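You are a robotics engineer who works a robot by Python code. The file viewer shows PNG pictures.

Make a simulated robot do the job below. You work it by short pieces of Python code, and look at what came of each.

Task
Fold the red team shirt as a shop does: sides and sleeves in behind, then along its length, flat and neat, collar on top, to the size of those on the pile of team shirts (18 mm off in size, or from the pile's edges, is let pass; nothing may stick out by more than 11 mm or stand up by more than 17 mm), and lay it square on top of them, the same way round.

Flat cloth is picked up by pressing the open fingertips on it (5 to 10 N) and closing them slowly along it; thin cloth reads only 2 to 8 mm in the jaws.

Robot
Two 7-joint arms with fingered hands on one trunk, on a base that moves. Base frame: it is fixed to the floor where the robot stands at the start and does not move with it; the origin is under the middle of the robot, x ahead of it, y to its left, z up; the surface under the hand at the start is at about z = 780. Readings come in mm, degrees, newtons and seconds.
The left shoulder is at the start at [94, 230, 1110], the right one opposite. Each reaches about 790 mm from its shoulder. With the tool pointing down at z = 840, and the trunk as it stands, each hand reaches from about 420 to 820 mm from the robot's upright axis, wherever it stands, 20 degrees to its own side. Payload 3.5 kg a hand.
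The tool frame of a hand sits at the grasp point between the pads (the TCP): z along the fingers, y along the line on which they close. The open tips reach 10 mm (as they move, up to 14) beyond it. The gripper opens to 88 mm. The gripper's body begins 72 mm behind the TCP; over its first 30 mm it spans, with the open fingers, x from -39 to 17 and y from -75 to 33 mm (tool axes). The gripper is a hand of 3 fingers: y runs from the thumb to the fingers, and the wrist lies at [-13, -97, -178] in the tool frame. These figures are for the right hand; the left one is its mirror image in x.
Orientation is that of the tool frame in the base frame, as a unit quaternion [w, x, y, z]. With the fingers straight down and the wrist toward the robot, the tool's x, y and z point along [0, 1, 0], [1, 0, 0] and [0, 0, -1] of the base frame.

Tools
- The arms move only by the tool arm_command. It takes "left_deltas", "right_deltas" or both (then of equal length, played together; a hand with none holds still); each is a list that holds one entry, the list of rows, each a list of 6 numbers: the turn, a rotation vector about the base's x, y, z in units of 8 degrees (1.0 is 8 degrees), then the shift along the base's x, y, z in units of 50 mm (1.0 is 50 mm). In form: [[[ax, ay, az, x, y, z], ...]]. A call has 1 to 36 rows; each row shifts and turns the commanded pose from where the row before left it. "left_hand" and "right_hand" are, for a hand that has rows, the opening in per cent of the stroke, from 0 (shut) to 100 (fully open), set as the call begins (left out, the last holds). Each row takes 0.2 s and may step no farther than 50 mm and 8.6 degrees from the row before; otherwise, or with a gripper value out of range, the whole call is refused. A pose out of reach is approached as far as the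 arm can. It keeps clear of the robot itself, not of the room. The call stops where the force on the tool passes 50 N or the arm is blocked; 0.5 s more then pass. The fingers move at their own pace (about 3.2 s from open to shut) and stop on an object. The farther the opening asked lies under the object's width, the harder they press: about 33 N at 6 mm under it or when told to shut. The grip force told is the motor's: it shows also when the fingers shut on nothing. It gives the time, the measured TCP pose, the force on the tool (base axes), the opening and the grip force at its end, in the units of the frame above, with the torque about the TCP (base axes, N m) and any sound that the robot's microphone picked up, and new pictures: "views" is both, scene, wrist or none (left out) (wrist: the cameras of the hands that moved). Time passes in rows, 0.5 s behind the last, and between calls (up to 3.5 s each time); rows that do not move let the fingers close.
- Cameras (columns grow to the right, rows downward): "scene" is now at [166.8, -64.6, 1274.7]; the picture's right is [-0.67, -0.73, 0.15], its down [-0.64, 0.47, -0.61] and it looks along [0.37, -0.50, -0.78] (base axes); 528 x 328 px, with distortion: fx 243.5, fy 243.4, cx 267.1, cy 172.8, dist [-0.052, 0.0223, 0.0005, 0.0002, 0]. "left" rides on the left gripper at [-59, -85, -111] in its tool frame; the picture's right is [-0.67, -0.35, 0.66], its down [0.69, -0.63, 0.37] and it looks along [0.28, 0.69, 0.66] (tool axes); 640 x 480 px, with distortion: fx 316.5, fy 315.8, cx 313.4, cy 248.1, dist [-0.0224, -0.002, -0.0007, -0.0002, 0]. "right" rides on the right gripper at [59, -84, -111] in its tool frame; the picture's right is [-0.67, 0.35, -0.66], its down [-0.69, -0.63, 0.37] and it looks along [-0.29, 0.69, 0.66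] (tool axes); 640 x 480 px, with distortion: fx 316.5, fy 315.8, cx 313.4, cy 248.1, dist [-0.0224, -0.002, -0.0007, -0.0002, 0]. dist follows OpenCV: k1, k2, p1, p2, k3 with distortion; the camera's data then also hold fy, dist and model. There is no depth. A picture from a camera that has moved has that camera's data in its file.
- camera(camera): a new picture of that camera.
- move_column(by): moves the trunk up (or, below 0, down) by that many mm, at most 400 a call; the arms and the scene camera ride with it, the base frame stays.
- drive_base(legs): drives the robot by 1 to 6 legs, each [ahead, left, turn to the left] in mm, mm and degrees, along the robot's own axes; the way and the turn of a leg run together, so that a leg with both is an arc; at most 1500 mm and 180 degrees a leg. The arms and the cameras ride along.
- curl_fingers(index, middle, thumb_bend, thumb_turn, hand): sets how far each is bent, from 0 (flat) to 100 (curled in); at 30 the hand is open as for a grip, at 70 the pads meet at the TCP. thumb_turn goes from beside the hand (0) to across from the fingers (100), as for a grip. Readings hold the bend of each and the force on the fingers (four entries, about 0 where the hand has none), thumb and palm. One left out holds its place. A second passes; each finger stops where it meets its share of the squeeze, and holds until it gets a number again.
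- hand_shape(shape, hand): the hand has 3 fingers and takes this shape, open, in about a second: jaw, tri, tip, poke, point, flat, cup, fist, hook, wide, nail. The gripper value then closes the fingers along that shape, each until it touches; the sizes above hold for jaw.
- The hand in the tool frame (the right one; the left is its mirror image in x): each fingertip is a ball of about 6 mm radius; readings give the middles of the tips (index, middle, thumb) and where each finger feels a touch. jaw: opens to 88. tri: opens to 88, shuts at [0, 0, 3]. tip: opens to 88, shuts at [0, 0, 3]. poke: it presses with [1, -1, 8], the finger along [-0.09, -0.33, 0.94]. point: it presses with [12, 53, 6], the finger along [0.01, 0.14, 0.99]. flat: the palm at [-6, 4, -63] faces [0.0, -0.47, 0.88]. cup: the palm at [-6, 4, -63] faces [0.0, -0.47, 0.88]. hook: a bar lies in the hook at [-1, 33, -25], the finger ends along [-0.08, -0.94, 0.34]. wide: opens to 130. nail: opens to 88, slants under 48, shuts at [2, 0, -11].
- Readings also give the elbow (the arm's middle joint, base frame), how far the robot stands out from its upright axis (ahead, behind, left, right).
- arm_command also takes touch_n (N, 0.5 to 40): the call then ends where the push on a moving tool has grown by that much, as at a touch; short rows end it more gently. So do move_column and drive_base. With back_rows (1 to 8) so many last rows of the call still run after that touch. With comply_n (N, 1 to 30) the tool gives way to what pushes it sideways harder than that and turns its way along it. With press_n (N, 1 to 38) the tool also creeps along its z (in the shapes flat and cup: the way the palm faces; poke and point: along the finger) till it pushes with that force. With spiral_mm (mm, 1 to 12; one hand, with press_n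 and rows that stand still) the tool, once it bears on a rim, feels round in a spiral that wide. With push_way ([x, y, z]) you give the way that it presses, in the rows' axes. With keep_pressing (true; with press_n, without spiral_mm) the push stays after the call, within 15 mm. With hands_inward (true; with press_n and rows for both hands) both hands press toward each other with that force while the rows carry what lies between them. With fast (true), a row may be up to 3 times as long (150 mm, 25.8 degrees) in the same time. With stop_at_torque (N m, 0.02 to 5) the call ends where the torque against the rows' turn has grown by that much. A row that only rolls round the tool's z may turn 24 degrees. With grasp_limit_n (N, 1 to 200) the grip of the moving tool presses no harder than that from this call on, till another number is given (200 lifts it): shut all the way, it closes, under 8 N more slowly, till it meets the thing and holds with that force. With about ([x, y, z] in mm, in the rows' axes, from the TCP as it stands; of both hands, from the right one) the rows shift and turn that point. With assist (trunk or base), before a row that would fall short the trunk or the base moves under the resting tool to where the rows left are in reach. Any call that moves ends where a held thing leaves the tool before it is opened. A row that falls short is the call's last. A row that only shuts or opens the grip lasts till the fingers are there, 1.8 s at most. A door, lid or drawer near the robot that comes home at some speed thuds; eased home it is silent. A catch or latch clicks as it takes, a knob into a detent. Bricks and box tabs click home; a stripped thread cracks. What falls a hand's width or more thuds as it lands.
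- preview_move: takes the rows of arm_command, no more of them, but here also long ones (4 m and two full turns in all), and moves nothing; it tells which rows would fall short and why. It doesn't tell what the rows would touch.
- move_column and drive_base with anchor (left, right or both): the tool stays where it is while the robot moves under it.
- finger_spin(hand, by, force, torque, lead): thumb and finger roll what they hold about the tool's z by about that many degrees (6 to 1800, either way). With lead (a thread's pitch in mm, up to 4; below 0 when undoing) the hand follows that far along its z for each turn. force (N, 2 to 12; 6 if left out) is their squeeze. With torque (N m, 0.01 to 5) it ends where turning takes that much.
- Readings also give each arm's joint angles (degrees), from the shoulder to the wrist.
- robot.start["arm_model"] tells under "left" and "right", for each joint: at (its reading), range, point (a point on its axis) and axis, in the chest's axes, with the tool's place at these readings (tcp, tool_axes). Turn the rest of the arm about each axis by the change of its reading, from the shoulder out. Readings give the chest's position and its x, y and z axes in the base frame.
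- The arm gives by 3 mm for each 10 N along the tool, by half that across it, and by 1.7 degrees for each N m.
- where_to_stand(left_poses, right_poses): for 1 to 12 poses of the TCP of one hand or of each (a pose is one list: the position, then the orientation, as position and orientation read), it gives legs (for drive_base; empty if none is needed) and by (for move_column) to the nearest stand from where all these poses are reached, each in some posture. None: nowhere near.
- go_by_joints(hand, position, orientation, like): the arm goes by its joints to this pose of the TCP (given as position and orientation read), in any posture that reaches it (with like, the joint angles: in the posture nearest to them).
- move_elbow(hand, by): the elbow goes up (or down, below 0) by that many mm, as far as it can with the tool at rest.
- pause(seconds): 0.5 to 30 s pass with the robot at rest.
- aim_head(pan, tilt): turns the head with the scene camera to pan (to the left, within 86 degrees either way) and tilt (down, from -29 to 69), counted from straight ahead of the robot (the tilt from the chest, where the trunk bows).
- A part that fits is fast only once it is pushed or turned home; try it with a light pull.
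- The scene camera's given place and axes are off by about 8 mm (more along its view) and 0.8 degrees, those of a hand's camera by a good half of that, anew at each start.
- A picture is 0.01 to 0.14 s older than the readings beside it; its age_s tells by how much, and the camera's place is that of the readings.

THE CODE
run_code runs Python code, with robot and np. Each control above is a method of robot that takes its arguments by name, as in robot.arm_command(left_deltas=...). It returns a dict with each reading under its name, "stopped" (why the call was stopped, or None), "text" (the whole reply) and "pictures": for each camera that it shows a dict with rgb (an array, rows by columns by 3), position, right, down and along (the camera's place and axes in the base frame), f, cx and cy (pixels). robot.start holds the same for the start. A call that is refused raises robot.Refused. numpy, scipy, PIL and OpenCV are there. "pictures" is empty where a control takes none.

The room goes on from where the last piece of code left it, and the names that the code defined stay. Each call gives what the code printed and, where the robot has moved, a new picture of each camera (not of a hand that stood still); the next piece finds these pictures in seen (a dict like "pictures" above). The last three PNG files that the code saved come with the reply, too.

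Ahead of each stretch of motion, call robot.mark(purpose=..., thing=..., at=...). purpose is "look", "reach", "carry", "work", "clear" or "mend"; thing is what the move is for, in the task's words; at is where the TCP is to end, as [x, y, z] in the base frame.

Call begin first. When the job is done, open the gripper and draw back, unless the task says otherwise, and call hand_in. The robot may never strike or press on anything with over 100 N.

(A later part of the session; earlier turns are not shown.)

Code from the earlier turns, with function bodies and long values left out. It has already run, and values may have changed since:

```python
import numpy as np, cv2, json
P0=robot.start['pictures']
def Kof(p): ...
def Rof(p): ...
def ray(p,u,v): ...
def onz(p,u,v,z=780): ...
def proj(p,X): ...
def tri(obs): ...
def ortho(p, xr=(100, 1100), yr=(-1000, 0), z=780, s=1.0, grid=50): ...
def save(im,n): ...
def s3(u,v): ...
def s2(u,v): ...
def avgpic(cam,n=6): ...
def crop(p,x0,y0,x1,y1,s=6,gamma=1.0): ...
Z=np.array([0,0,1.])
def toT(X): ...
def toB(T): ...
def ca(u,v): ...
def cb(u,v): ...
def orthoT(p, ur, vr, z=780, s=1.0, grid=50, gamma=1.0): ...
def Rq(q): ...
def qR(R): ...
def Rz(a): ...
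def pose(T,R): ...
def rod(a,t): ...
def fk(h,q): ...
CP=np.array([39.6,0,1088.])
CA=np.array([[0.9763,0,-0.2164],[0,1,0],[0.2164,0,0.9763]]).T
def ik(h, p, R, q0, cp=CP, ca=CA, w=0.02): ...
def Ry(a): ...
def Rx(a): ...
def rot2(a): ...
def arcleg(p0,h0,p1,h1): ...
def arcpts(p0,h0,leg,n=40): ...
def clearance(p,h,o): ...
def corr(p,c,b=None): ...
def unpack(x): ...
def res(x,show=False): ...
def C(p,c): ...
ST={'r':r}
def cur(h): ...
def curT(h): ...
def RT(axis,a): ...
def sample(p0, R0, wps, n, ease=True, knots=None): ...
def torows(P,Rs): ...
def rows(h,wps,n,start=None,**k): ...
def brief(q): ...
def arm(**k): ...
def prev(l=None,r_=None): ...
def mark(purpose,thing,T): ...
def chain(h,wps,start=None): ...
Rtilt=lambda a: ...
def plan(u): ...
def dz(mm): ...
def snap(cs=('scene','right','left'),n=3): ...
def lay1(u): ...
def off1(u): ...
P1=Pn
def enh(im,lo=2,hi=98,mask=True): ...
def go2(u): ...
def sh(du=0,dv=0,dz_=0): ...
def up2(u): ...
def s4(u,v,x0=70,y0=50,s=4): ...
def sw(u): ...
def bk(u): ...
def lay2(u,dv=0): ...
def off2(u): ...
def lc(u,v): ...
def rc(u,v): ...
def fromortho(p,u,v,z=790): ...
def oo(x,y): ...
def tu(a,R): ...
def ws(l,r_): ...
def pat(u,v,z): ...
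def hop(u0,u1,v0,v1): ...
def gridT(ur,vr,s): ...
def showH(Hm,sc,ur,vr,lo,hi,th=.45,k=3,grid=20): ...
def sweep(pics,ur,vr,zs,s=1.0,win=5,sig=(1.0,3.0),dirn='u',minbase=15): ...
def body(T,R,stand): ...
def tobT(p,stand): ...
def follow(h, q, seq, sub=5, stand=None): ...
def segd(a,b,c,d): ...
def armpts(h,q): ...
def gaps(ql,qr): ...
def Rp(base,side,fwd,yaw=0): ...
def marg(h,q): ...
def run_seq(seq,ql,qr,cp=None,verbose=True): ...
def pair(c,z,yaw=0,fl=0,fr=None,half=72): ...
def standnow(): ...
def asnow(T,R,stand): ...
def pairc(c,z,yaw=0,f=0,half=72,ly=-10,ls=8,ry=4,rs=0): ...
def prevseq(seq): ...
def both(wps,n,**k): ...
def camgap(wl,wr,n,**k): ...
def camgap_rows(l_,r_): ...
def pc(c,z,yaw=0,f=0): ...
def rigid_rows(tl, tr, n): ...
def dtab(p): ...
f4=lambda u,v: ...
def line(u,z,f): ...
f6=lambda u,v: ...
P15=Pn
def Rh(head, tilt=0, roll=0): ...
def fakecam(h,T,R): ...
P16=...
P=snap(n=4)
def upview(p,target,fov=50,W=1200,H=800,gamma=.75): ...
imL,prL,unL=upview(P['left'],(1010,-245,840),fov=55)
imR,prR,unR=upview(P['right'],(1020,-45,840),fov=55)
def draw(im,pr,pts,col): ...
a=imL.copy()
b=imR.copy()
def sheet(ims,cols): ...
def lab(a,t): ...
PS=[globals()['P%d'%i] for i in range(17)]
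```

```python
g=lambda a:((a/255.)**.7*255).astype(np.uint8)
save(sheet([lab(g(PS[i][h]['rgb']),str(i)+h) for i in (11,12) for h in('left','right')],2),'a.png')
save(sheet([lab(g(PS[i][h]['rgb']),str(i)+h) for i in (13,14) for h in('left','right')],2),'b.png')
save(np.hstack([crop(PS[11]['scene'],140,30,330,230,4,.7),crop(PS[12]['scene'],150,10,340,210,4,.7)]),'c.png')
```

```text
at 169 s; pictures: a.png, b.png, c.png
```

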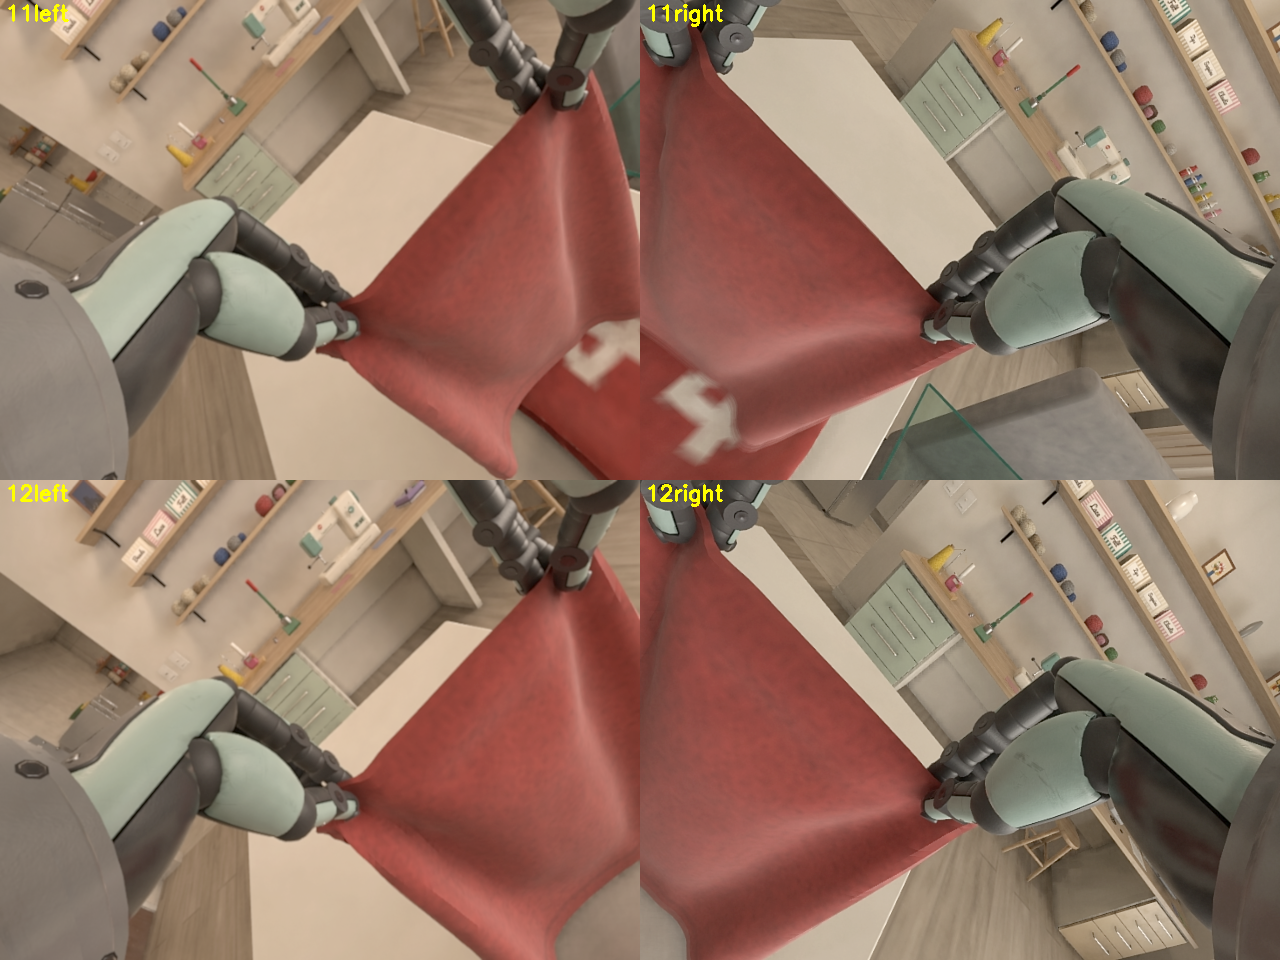

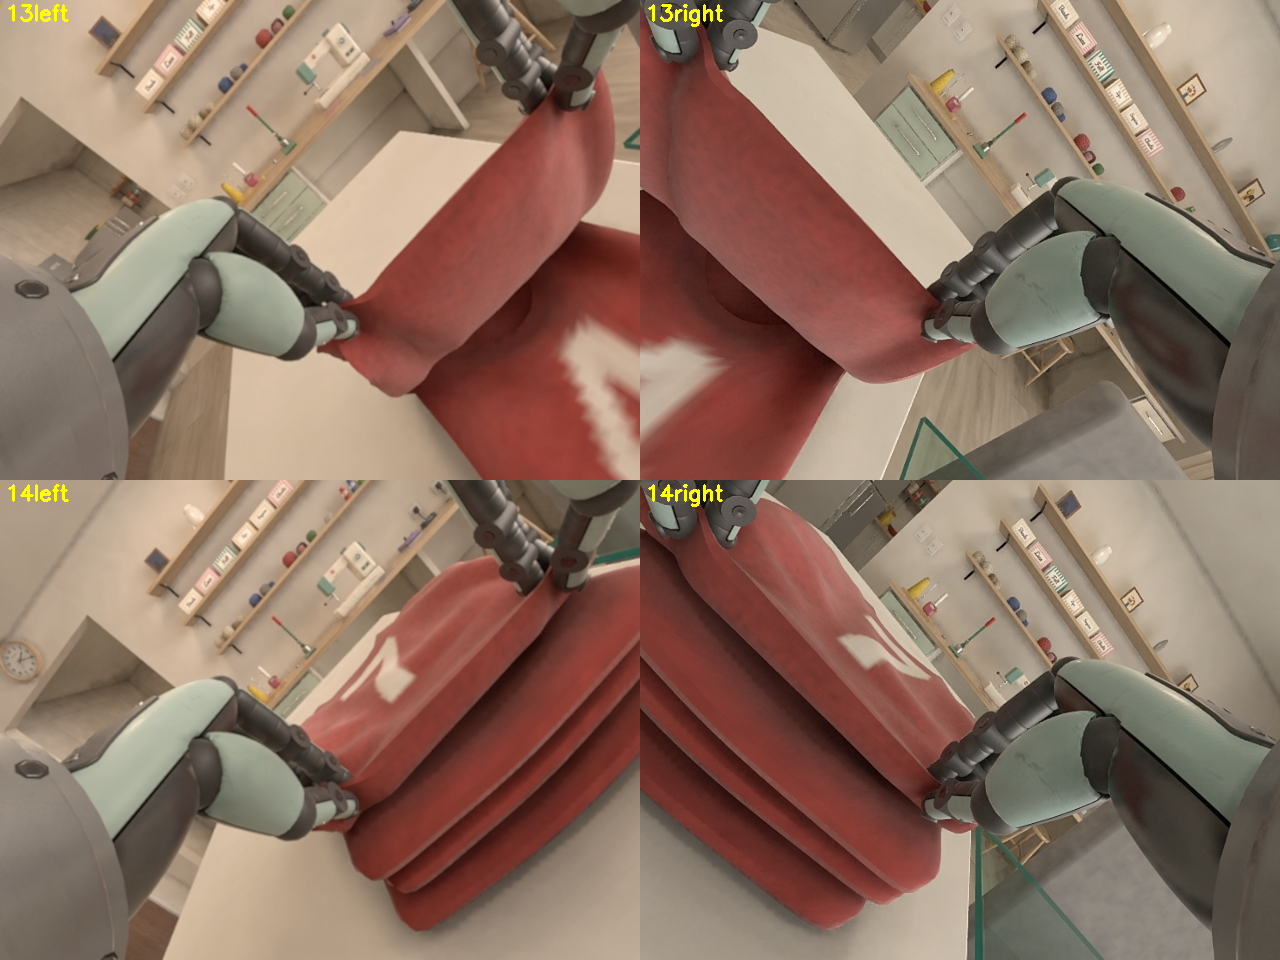

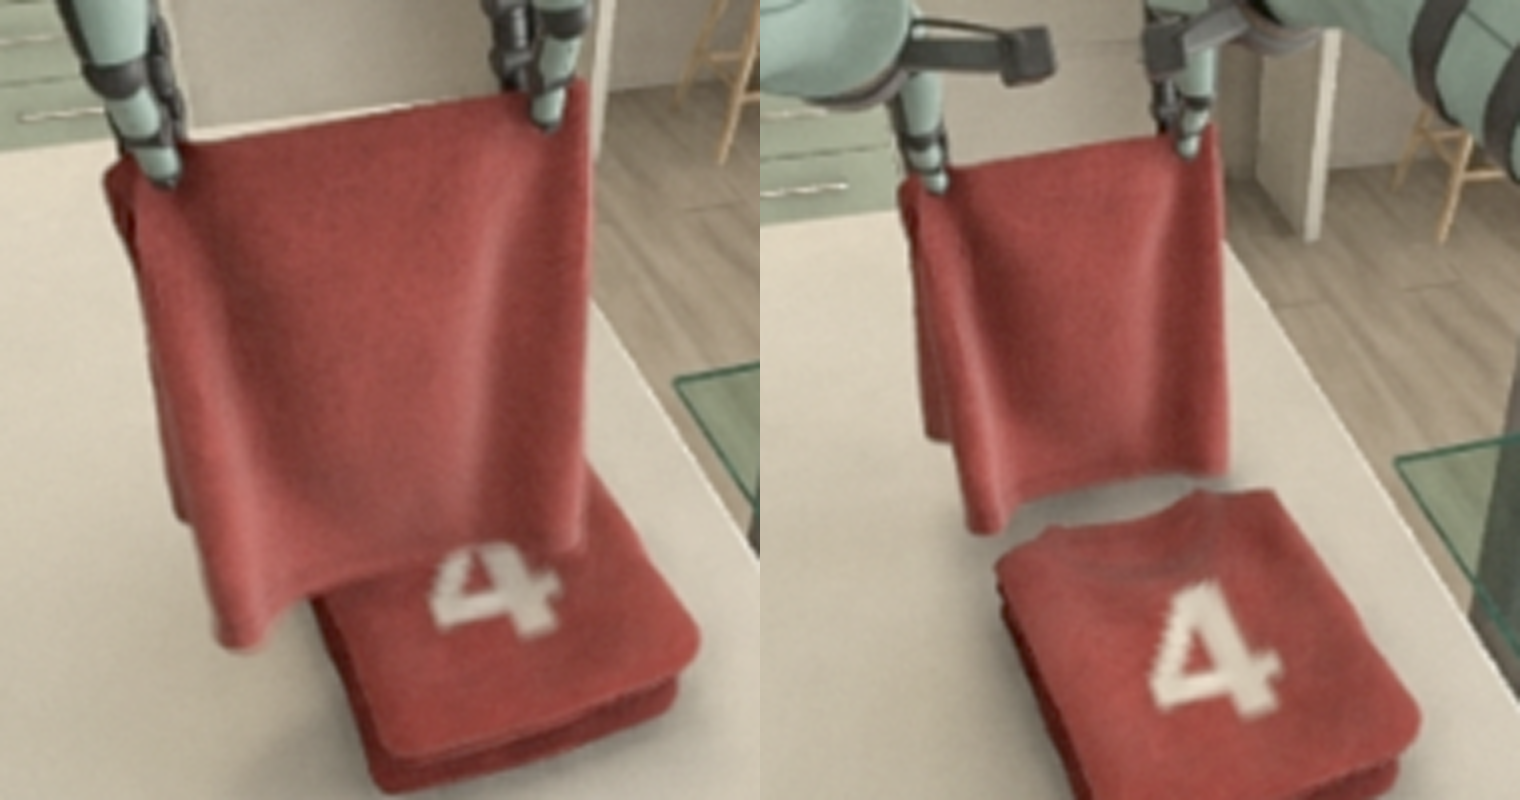

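```python
def orthoV(p,ur,vr,z,s,grid):
    im=orthoT(p,ur,vr,z=z,s=s,grid=grid,gamma=.7)
    return im
save(np.hstack([orthoV(P0['scene'],(1200,3200),(-1500,600),0,.4,200),orthoV(P1['scene'],(1200,3200),(-1500,600),0,.4,200)]),'a.png')
save(crop(P0['scene'],0,0,528,328,3,.7),'b.png')
save(orthoT(P0['scene'],(340,1320),(-600,100),z=781,s=1.4,grid=50,gamma=.8),'c.png')
```

```text
at 169 s; pictures: a.png, b.png, c.png
```

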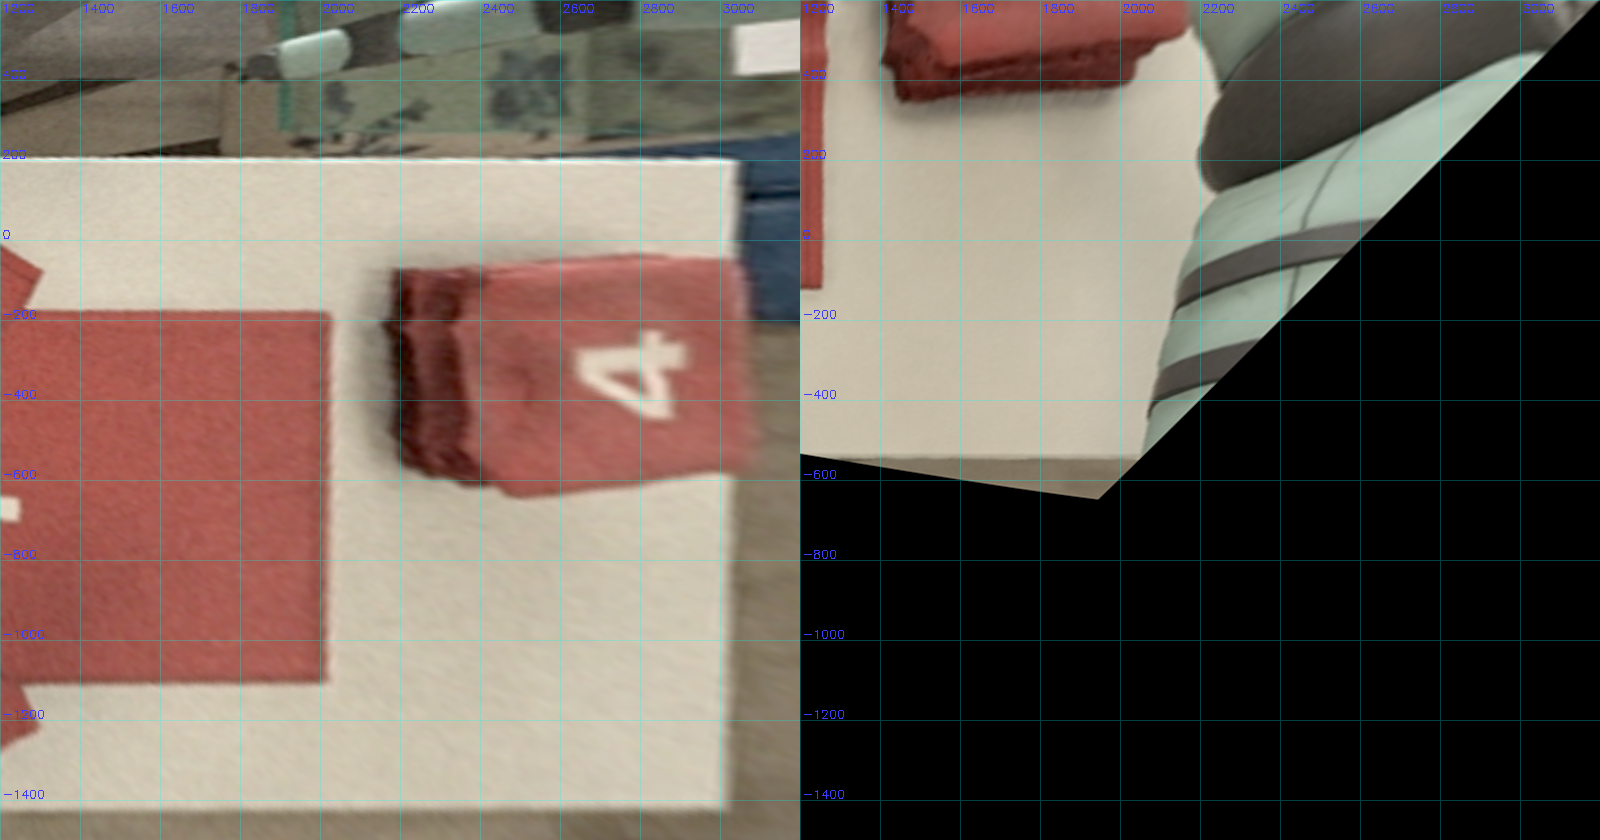

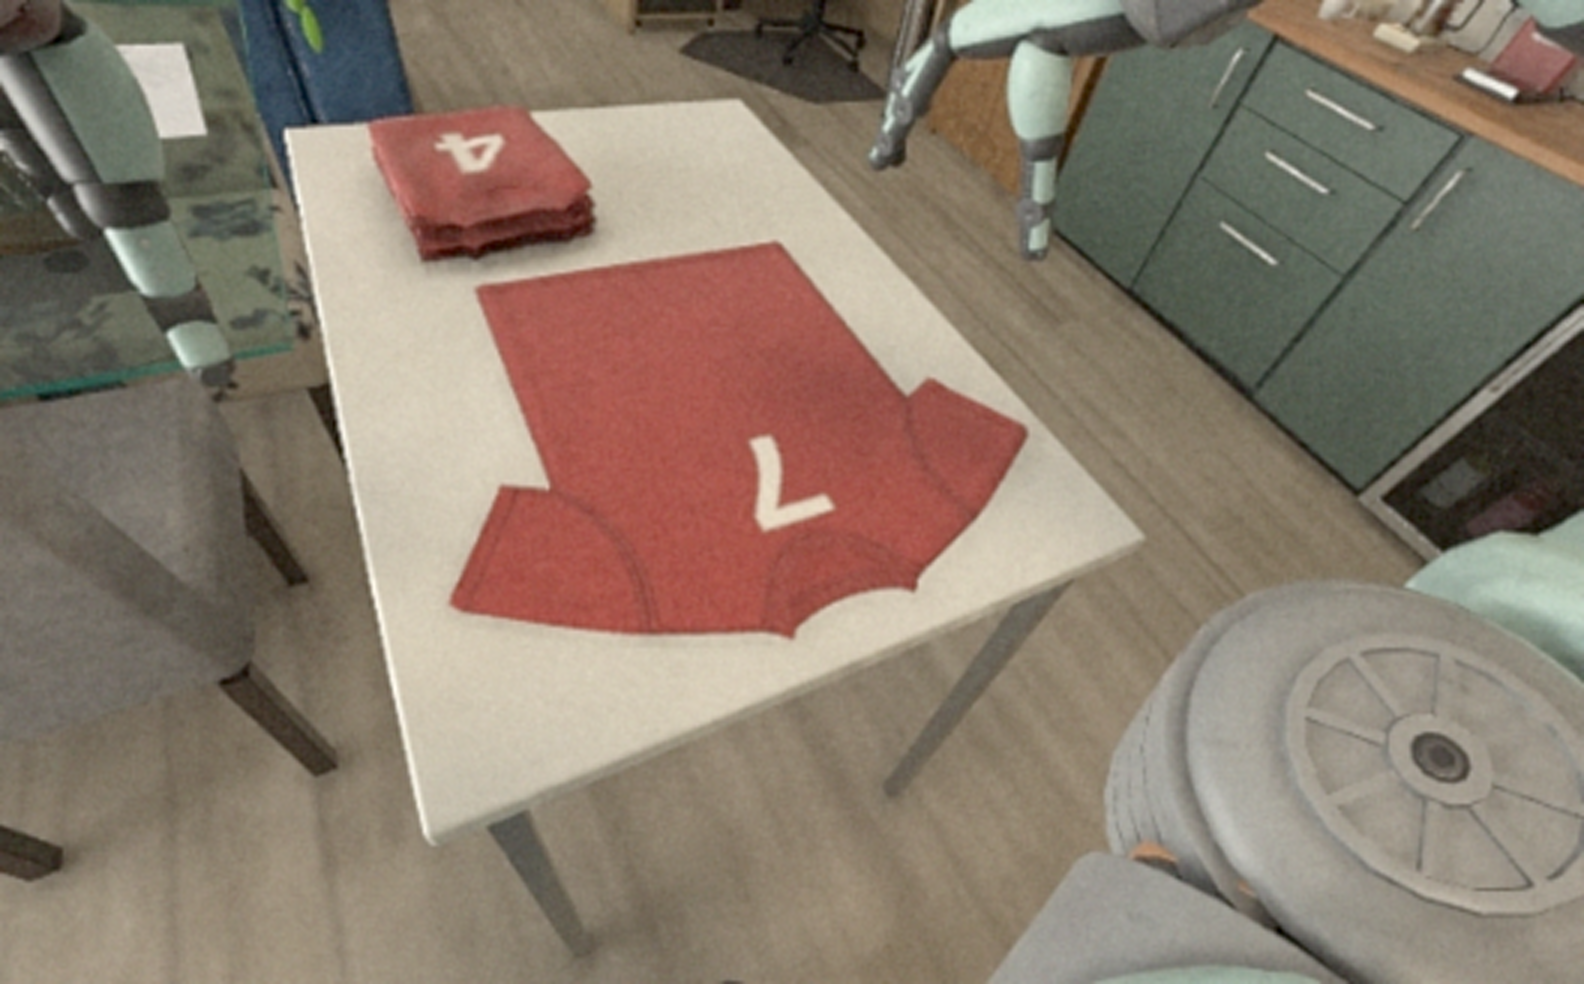

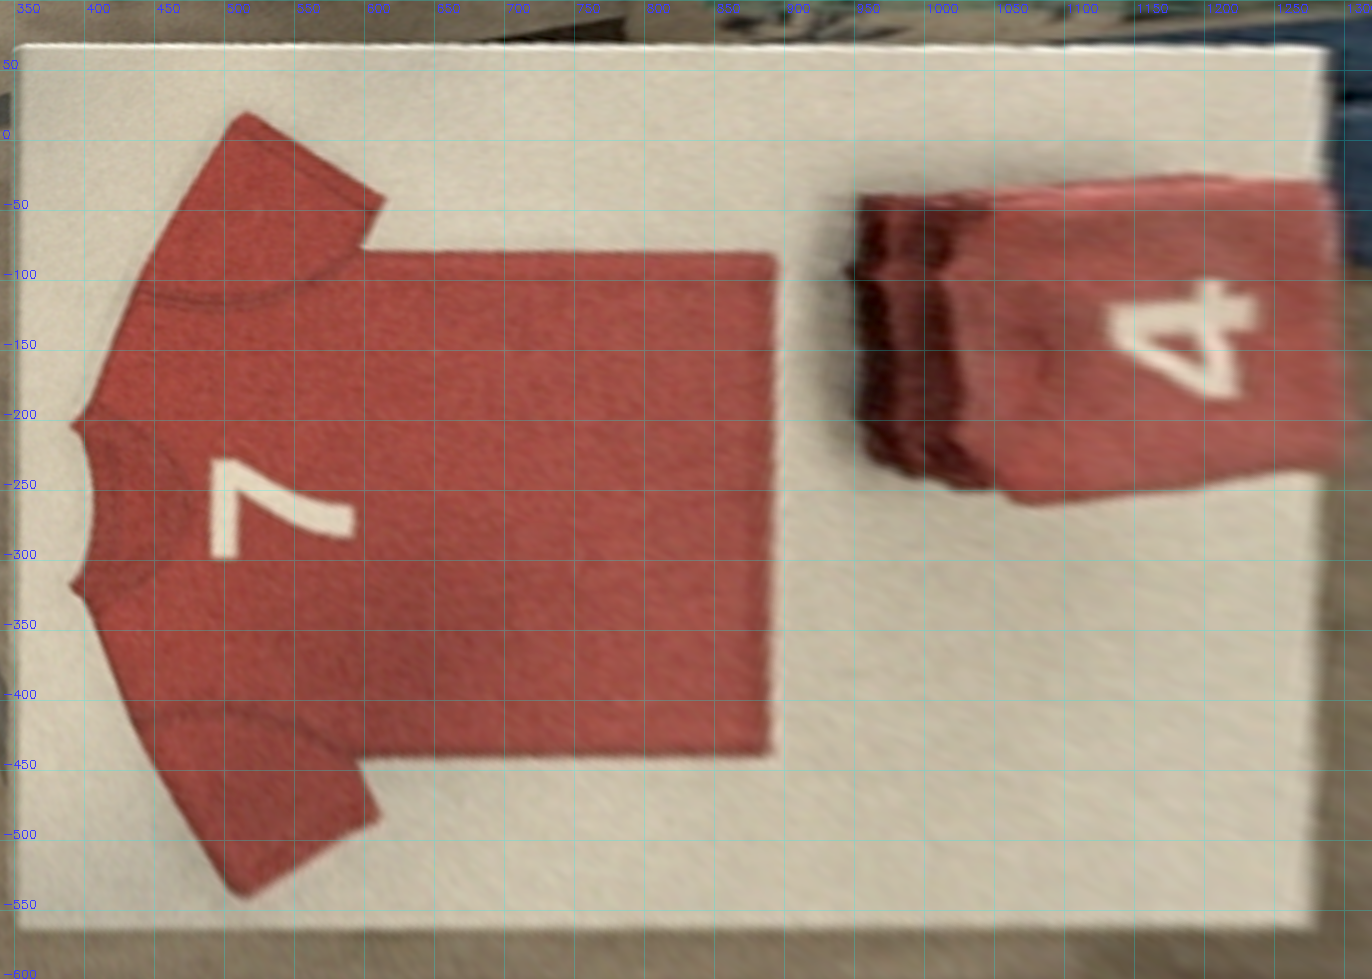

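```python
for c in('left','right'): print(c,toT(P15[c]['position']).round(0))
a,_,_=upview(P15['left'],(1010,-170,850),fov=60,W=1200,H=600,gamma=.9)
b,_,_=upview(P15['right'],(1010,-130,850),fov=60,W=1200,H=600,gamma=.9)
save(np.vstack([a,b]),'a.png')
S=snap(('scene',),n=12)['scene']
c=crop(S,190,115,330,240,10,1.0).astype(float)
r_=c[...,0];c=np.clip((c-20)*1.7,0,255).astype(np.uint8)
save(c,'b.png')
```

```text
left [1313. -164. 1022.]
right [1296. -101. 1007.]
at 169 s; pictures: a.png, b.png
```

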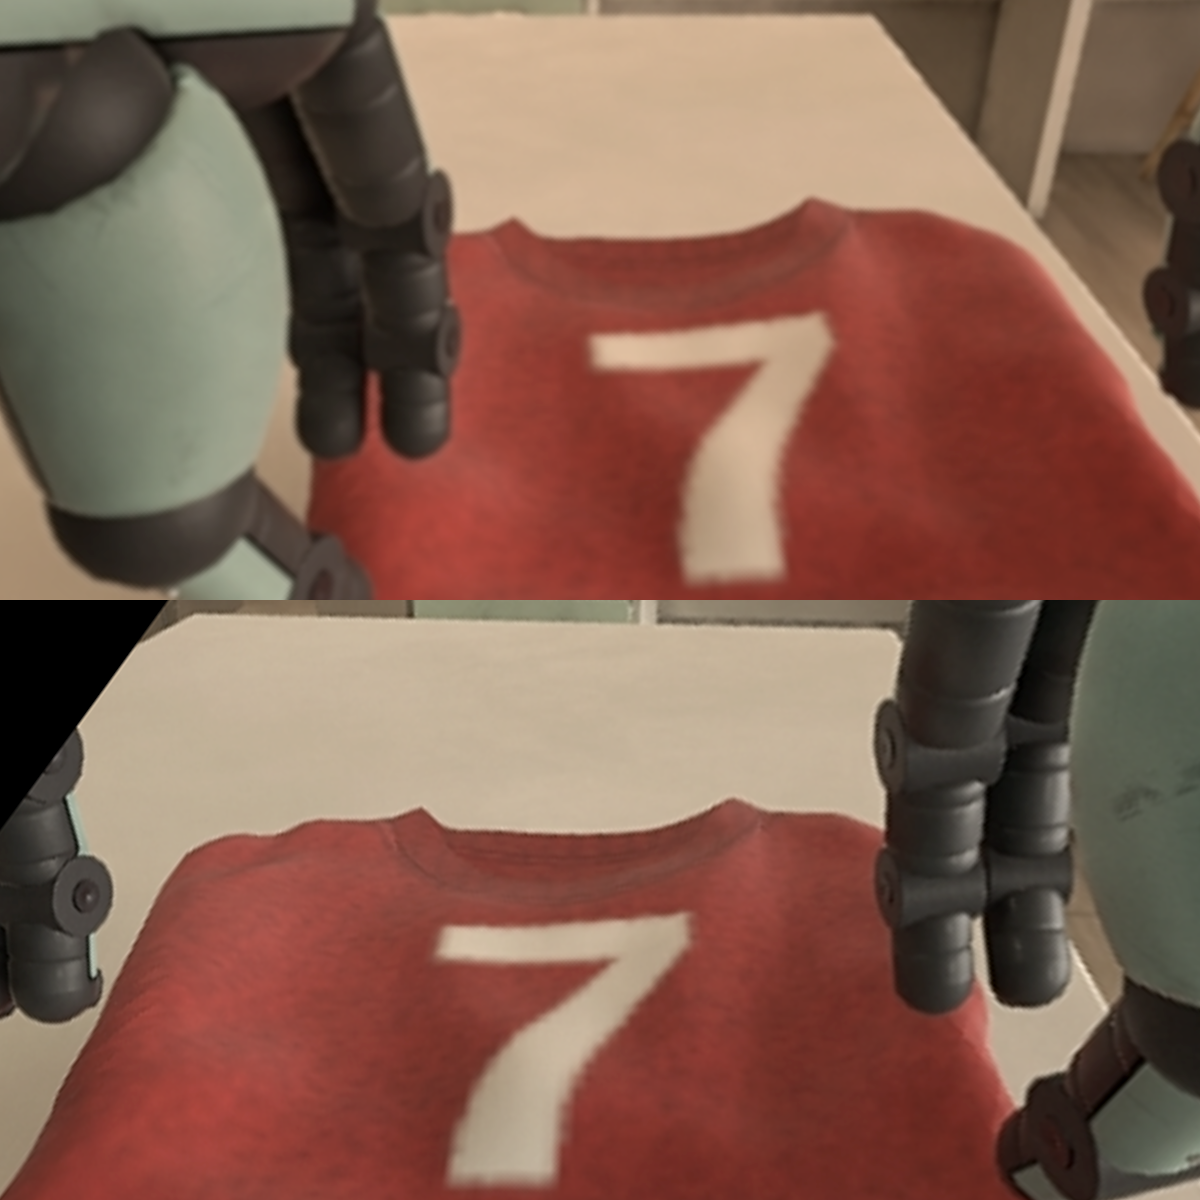

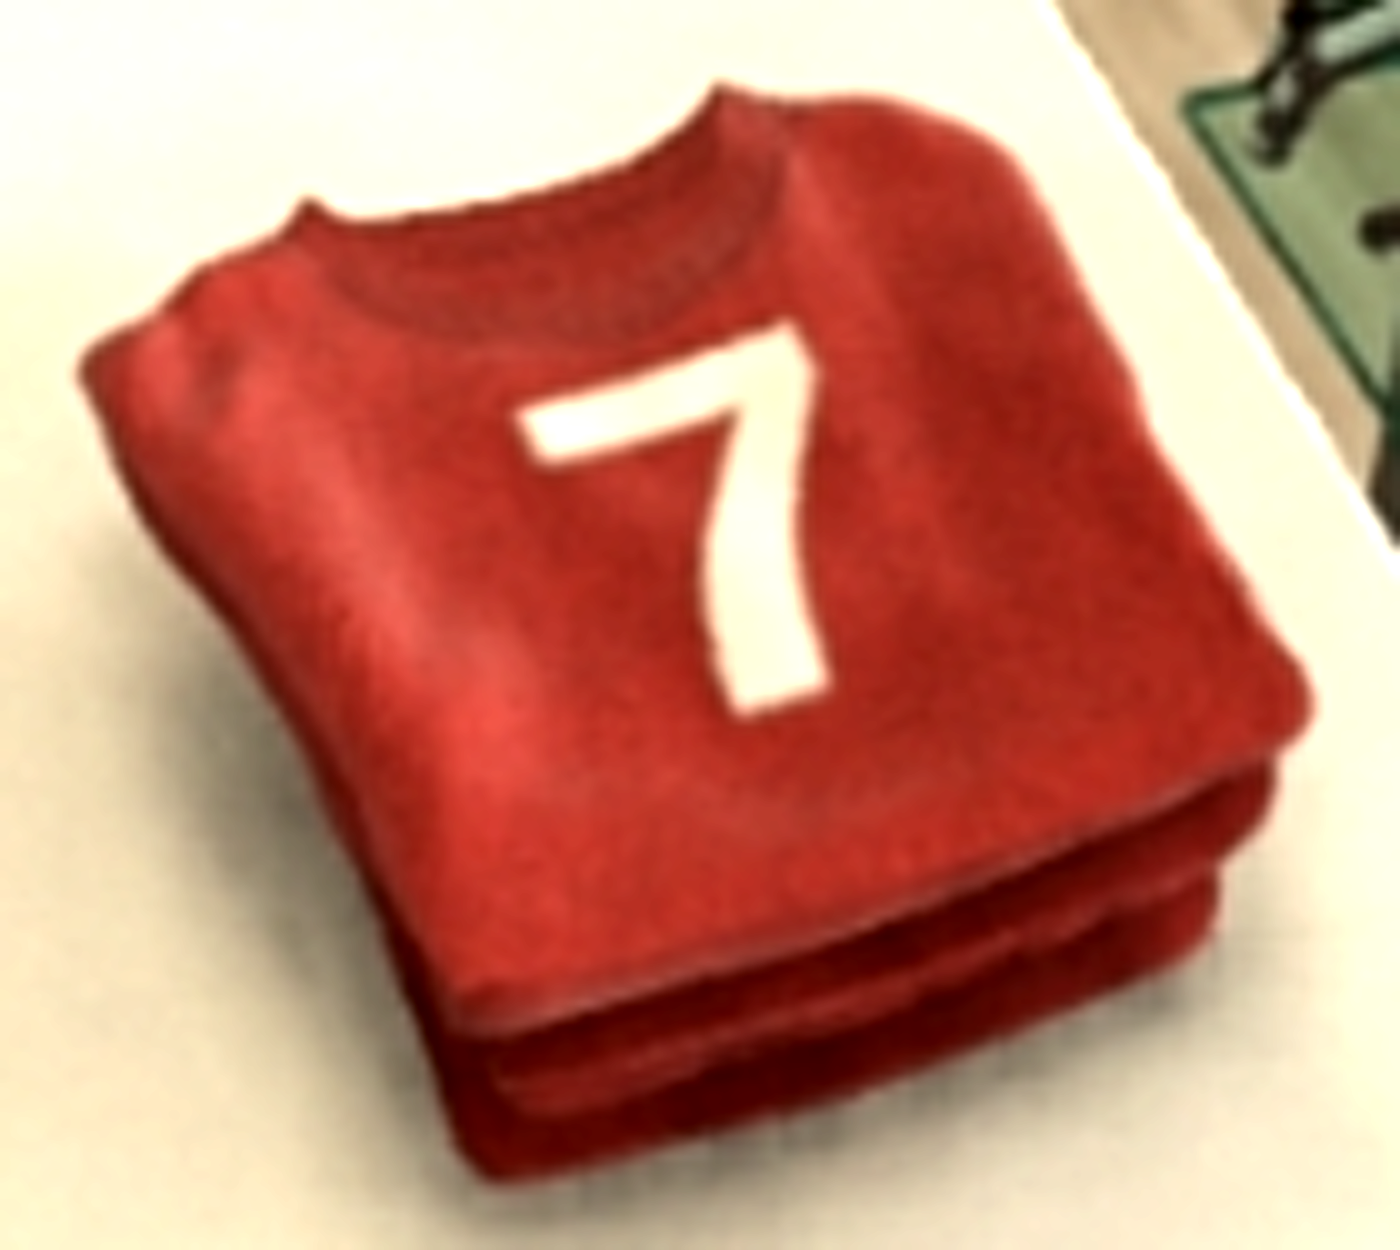

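```python
print(CA.round(3),CP)
for h in('left','right'): print(h,[j['range'] for j in robot.start['arm_model'][h]['joints']] if 'joints' in robot.start['arm_model'][h] else robot.start['arm_model'][h].keys())
def pv(l=None,r_=None):
    k={}
    if l is not None:k['left_deltas']=[l]
    if r_ is not None:k['right_deltas']=[r_]
    t=robot.preview_move(**k)['text'];print('   ',' | '.join(x[:200] for x in t.split('\n') if 'fingertips' not in x))
for stand in [standnow(),(1590,-290,172),(1560,-270,176),(1560,-250,182)]:
  for tl in(-10,-25,-40):
    L=[((965,-330,910),Rh(160,10)),((960,-225,900),Rh(180,tl)),((962,-225,855),Rh(180,tl)),((1100,-215,1060),Rh(180,tl/2)),((1185,-208,1085),Rh(180,0))]
    R_=[((1000,50,910),Rh(200,10)),((950,-68,900),Rh(185,tl)),((950,-68,855),Rh(185,tl)),((1090,-56,1060),Rh(185,tl/2)),((1172,-49,1085),Rh(185,0))]
    print(np.round(stand),tl)
    pv(chain('left',[asnow(*w,stand) for w in L]),chain('right',[asnow(*w,stand) for w in R_]))
```

```text
[[ 0.976  0.     0.216]
 [ 0.     1.     0.   ]
 [-0.216  0.     0.976]] [  39.6    0.  1088. ]
left dict_keys(['at', 'range', 'point', 'axis', 'slides', 'tcp', 'tool_axes'])
right dict_keys(['at', 'range', 'point', 'axis', 'slides', 'tcp', 'tool_axes'])
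[1638. -306.  170.] -10
    every row is in reach
[1638. -306.  170.] -25
    left hand would fall short: row 3 (row 3: the arm is stretched; short by 11.0 mm and 0.0 degrees; another posture of the arm reaches the last pose; with assist the robot looks for a place from which t | right hand would fall short: row 2, 3 (row 2: the arm is stretched; short by 23.0 mm and 7.0 degrees; another posture of the arm reaches the last pose; with assist the robot looks for a place from whi
[1638. -306.  170.] -40
    left hand would fall short: row 2, 3, 4 (row 2: the arm is stretched; short by 26.0 mm and 13.0 degrees; another posture of the arm reaches the last pose; with assist the robot looks for a place from  | right hand would fall short: row 2, 3, 4 (row 2: the arm is stretched; short by 49.0 mm and 20.0 degrees; another posture of the arm reaches the last pose; with assist the robot looks for a place from
[1590 -290  172] -10
    every row is in reach
[1590 -290  172] -25
    every row is in reach
[1590 -290  172] -40
    left hand would fall short: row 2, 3 (row 2: the arm is stretched; short by 6.0 mm and 3.0 degrees; another posture of the arm reaches the last pose; with assist the robot looks for a place from which | right hand would fall short: row 2, 3 (row 2: the arm is stretched; short by 14.0 mm and 6.0 degrees; another posture of the arm reaches the last pose; with assist the robot looks for a place from whi
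[1560 -270  176] -10
    every row is in reach
[1560 -270  176] -25
    every row is in reach
[1560 -270  176] -40
    every row is in reach
[1560 -250  182] -10
    every row is in reach
[1560 -250  182] -25
    every row is in reach
[1560 -250  182] -40
    left hand would fall short: row 2, 3 (row 2: the arm is stretched; short by 6.0 mm and 3.0 degrees; another posture of the arm reaches the last pose; with assist the robot looks for a place from which
at 169 s; pictures: scene
```

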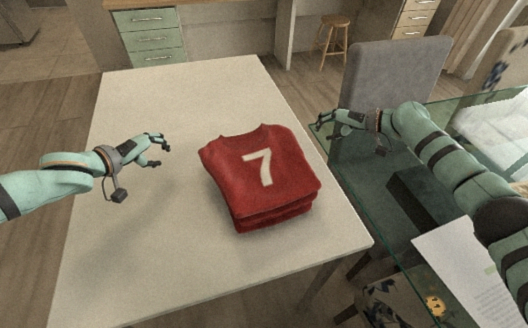

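```python
s0=standnow();tgt=(1565,-285,175.5)
leg=arcleg(np.array(s0[:2]),s0[2],tgt[:2],tgt[2]);print(leg)
for p,h in arcpts(np.array(s0[:2]),s0[2],leg,4):
    st=(p[0],p[1],h)
    print(p.round(),round(h,1),[round(clearance(p,h,o)) for o in [(1277,11),(1283,-549),(1380,90),(1750,90)]],[tobT(body(curT(hd),cur(hd)[1],s0)[0],st).round() for hd in('left','right')])
mark('mend','red team shirt',(955,-225,900))
q=robot.drive_base(legs=[leg]);ST['r']=q;brief(q);print(standnow())
P17=snap()
a,_,_=upview(P17['left'],(980,-245,840),fov=50,W=1000,H=700);b,_,_=upview(P17['right'],(980,-45,840),fov=70,W=1000,H=700)
save(np.vstack([a,b]),'a.png')
for c in P17: print(c, toT(P17[c]['position']).round(0))
```

```text
[75.03911152798725, -11.55529522903795, 5.900000000000006]
[1620. -300.] 171.1 [164, 98, 132, 106] [array([ 949., -366.,  835.]), array([973.,  60., 835.])]
[1602. -295.] 172.6 [142, 87, 116, 101] [array([ 932., -378.,  835.]), array([945.,  49., 835.])]
[1583. -290.] 174.0 [121, 75, 101, 96] [array([ 917., -390.,  835.]), array([918.,  37., 835.])]
[1565. -285.] 175.5 [99, 64, 88, 94] [array([ 901., -403.,  835.]), array([892.,  24., 835.])]
t 171.0 stopped None {}
left T [ 901.6 -402.9  836.1] zT [-0.39  0.36 -0.85] yT [-0.63  0.57  0.53] F_T [-1.3 -0.2  0.2] w 26.0 g 0.2 ff [0.0, 0.0, 0.1, 0.0, 0.1, 0.0] q [ 66.  64. -68.  92.  40.  -8.  44.]
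right T [892.2  23.8 835.9] zT [-0.33 -0.41 -0.85] yT [-0.54 -0.66  0.53] F_T [ 1.2 -0.8  2.6] w 24.6 g 0.1 ff [0.0, 0.0, 0.0, 0.0, 0.0, 0.0] q [ 59.  49. -33.  52. 142. -60. -60.]
(np.float64(1565.6382240392284), np.float64(-281.3491806053297), 175.79999999999998)
scene [1358. -250. 1273.]
right [1018.   90.  882.]
left [1046. -452.  891.]
at 171 s; pictures: scene, right, left, a.png
```

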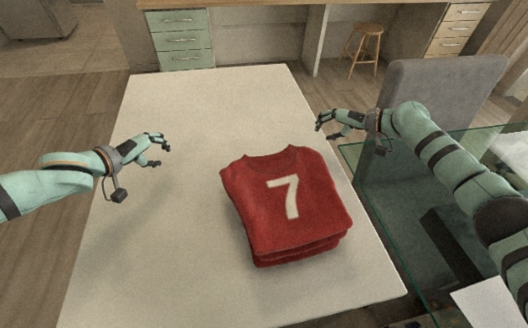

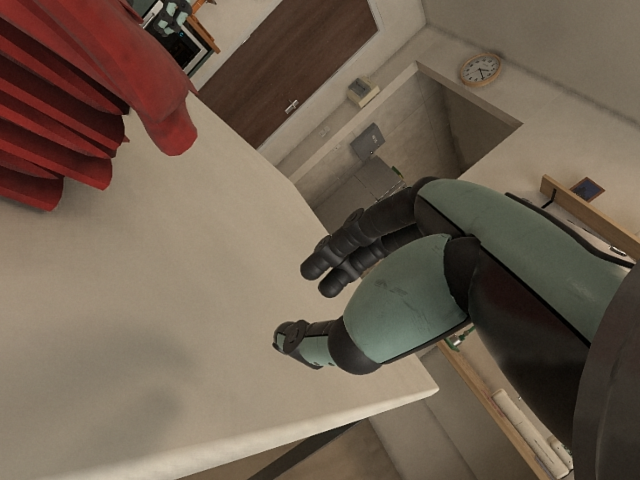

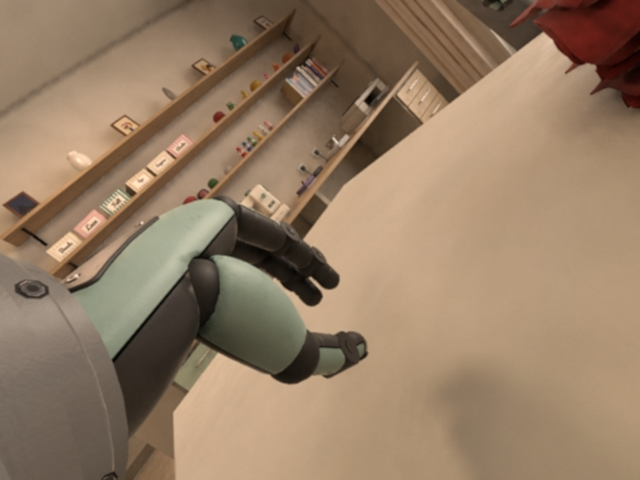

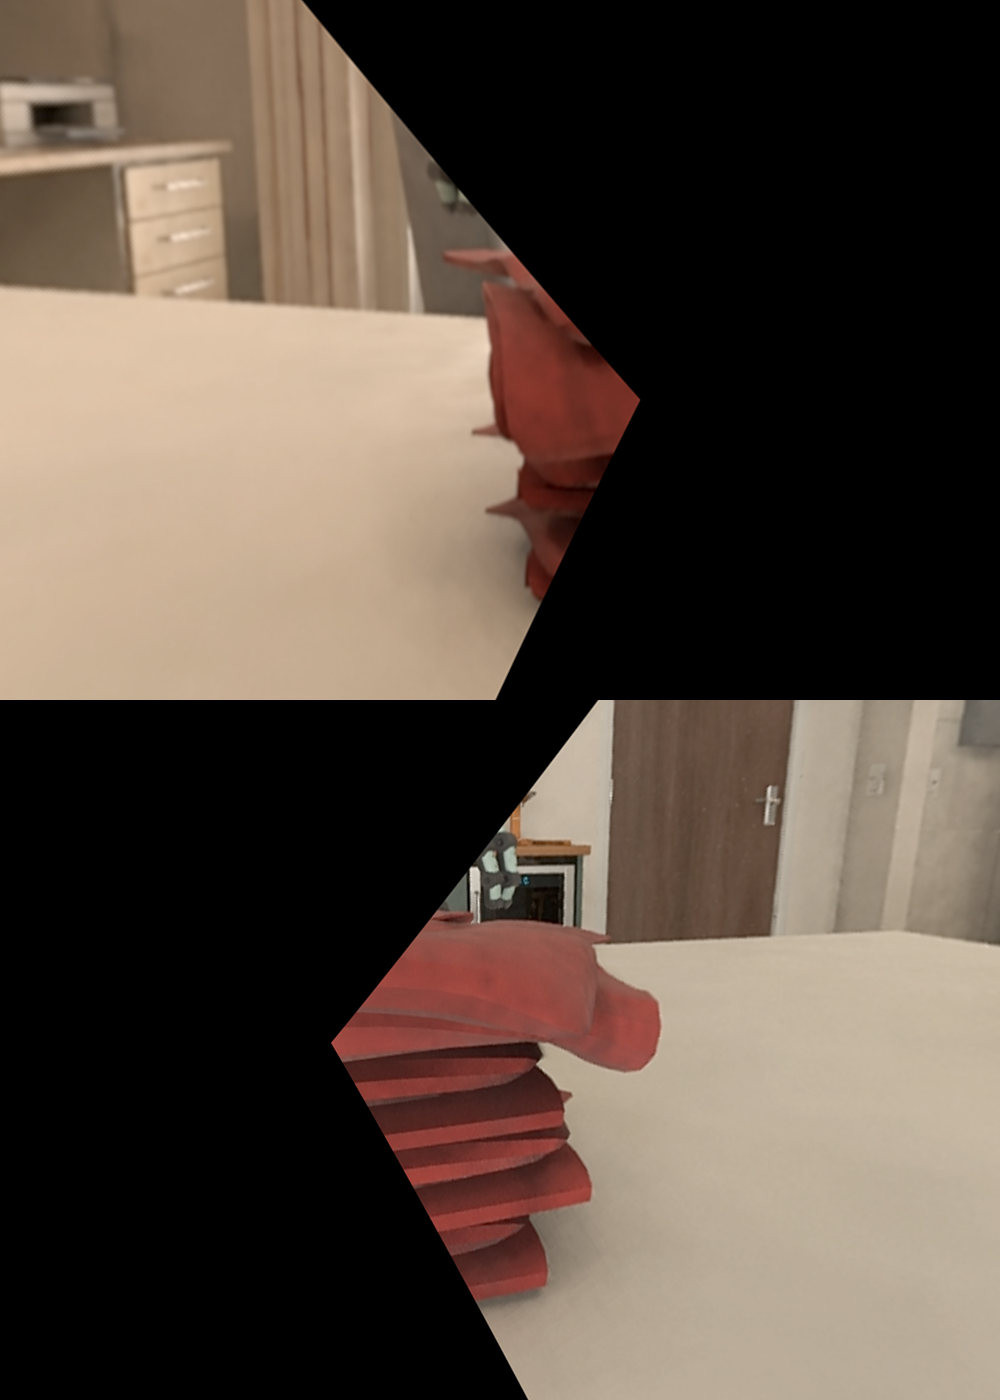

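```python
A1,p1,u1=upview(P16['right'],(965,-45,842),fov=22,W=800,H=700,gamma=.8);A2,p2,u2=upview(P17['right'],(965,-45,842),fov=34,W=800,H=700,gamma=.8)
B1,p3,u3=upview(P16['left'],(970,-255,838),fov=24,W=800,H=700,gamma=.7);B2,p4,u4=upview(P17['left'],(970,-255,838),fov=24,W=800,H=700,gamma=.7)
def gridpx(a,st=100):
    a=a.copy()
    for x in range(0,a.shape[1],st):
        for y in range(0,a.shape[0],st): cv2.circle(a,(x,y),1,(0,255,255),-1)
    return a
save(np.hstack([gridpx(A1),gridpx(A2)]),'a.png');save(np.hstack([gridpx(B1),gridpx(B2)]),'b.png')
save(orthoT(P17['scene'],(900,1240),(-310,20),z=852,s=3,grid=20,gamma=.8),'c.png')
```

```text
at 171 s; pictures: a.png, b.png, c.png
```

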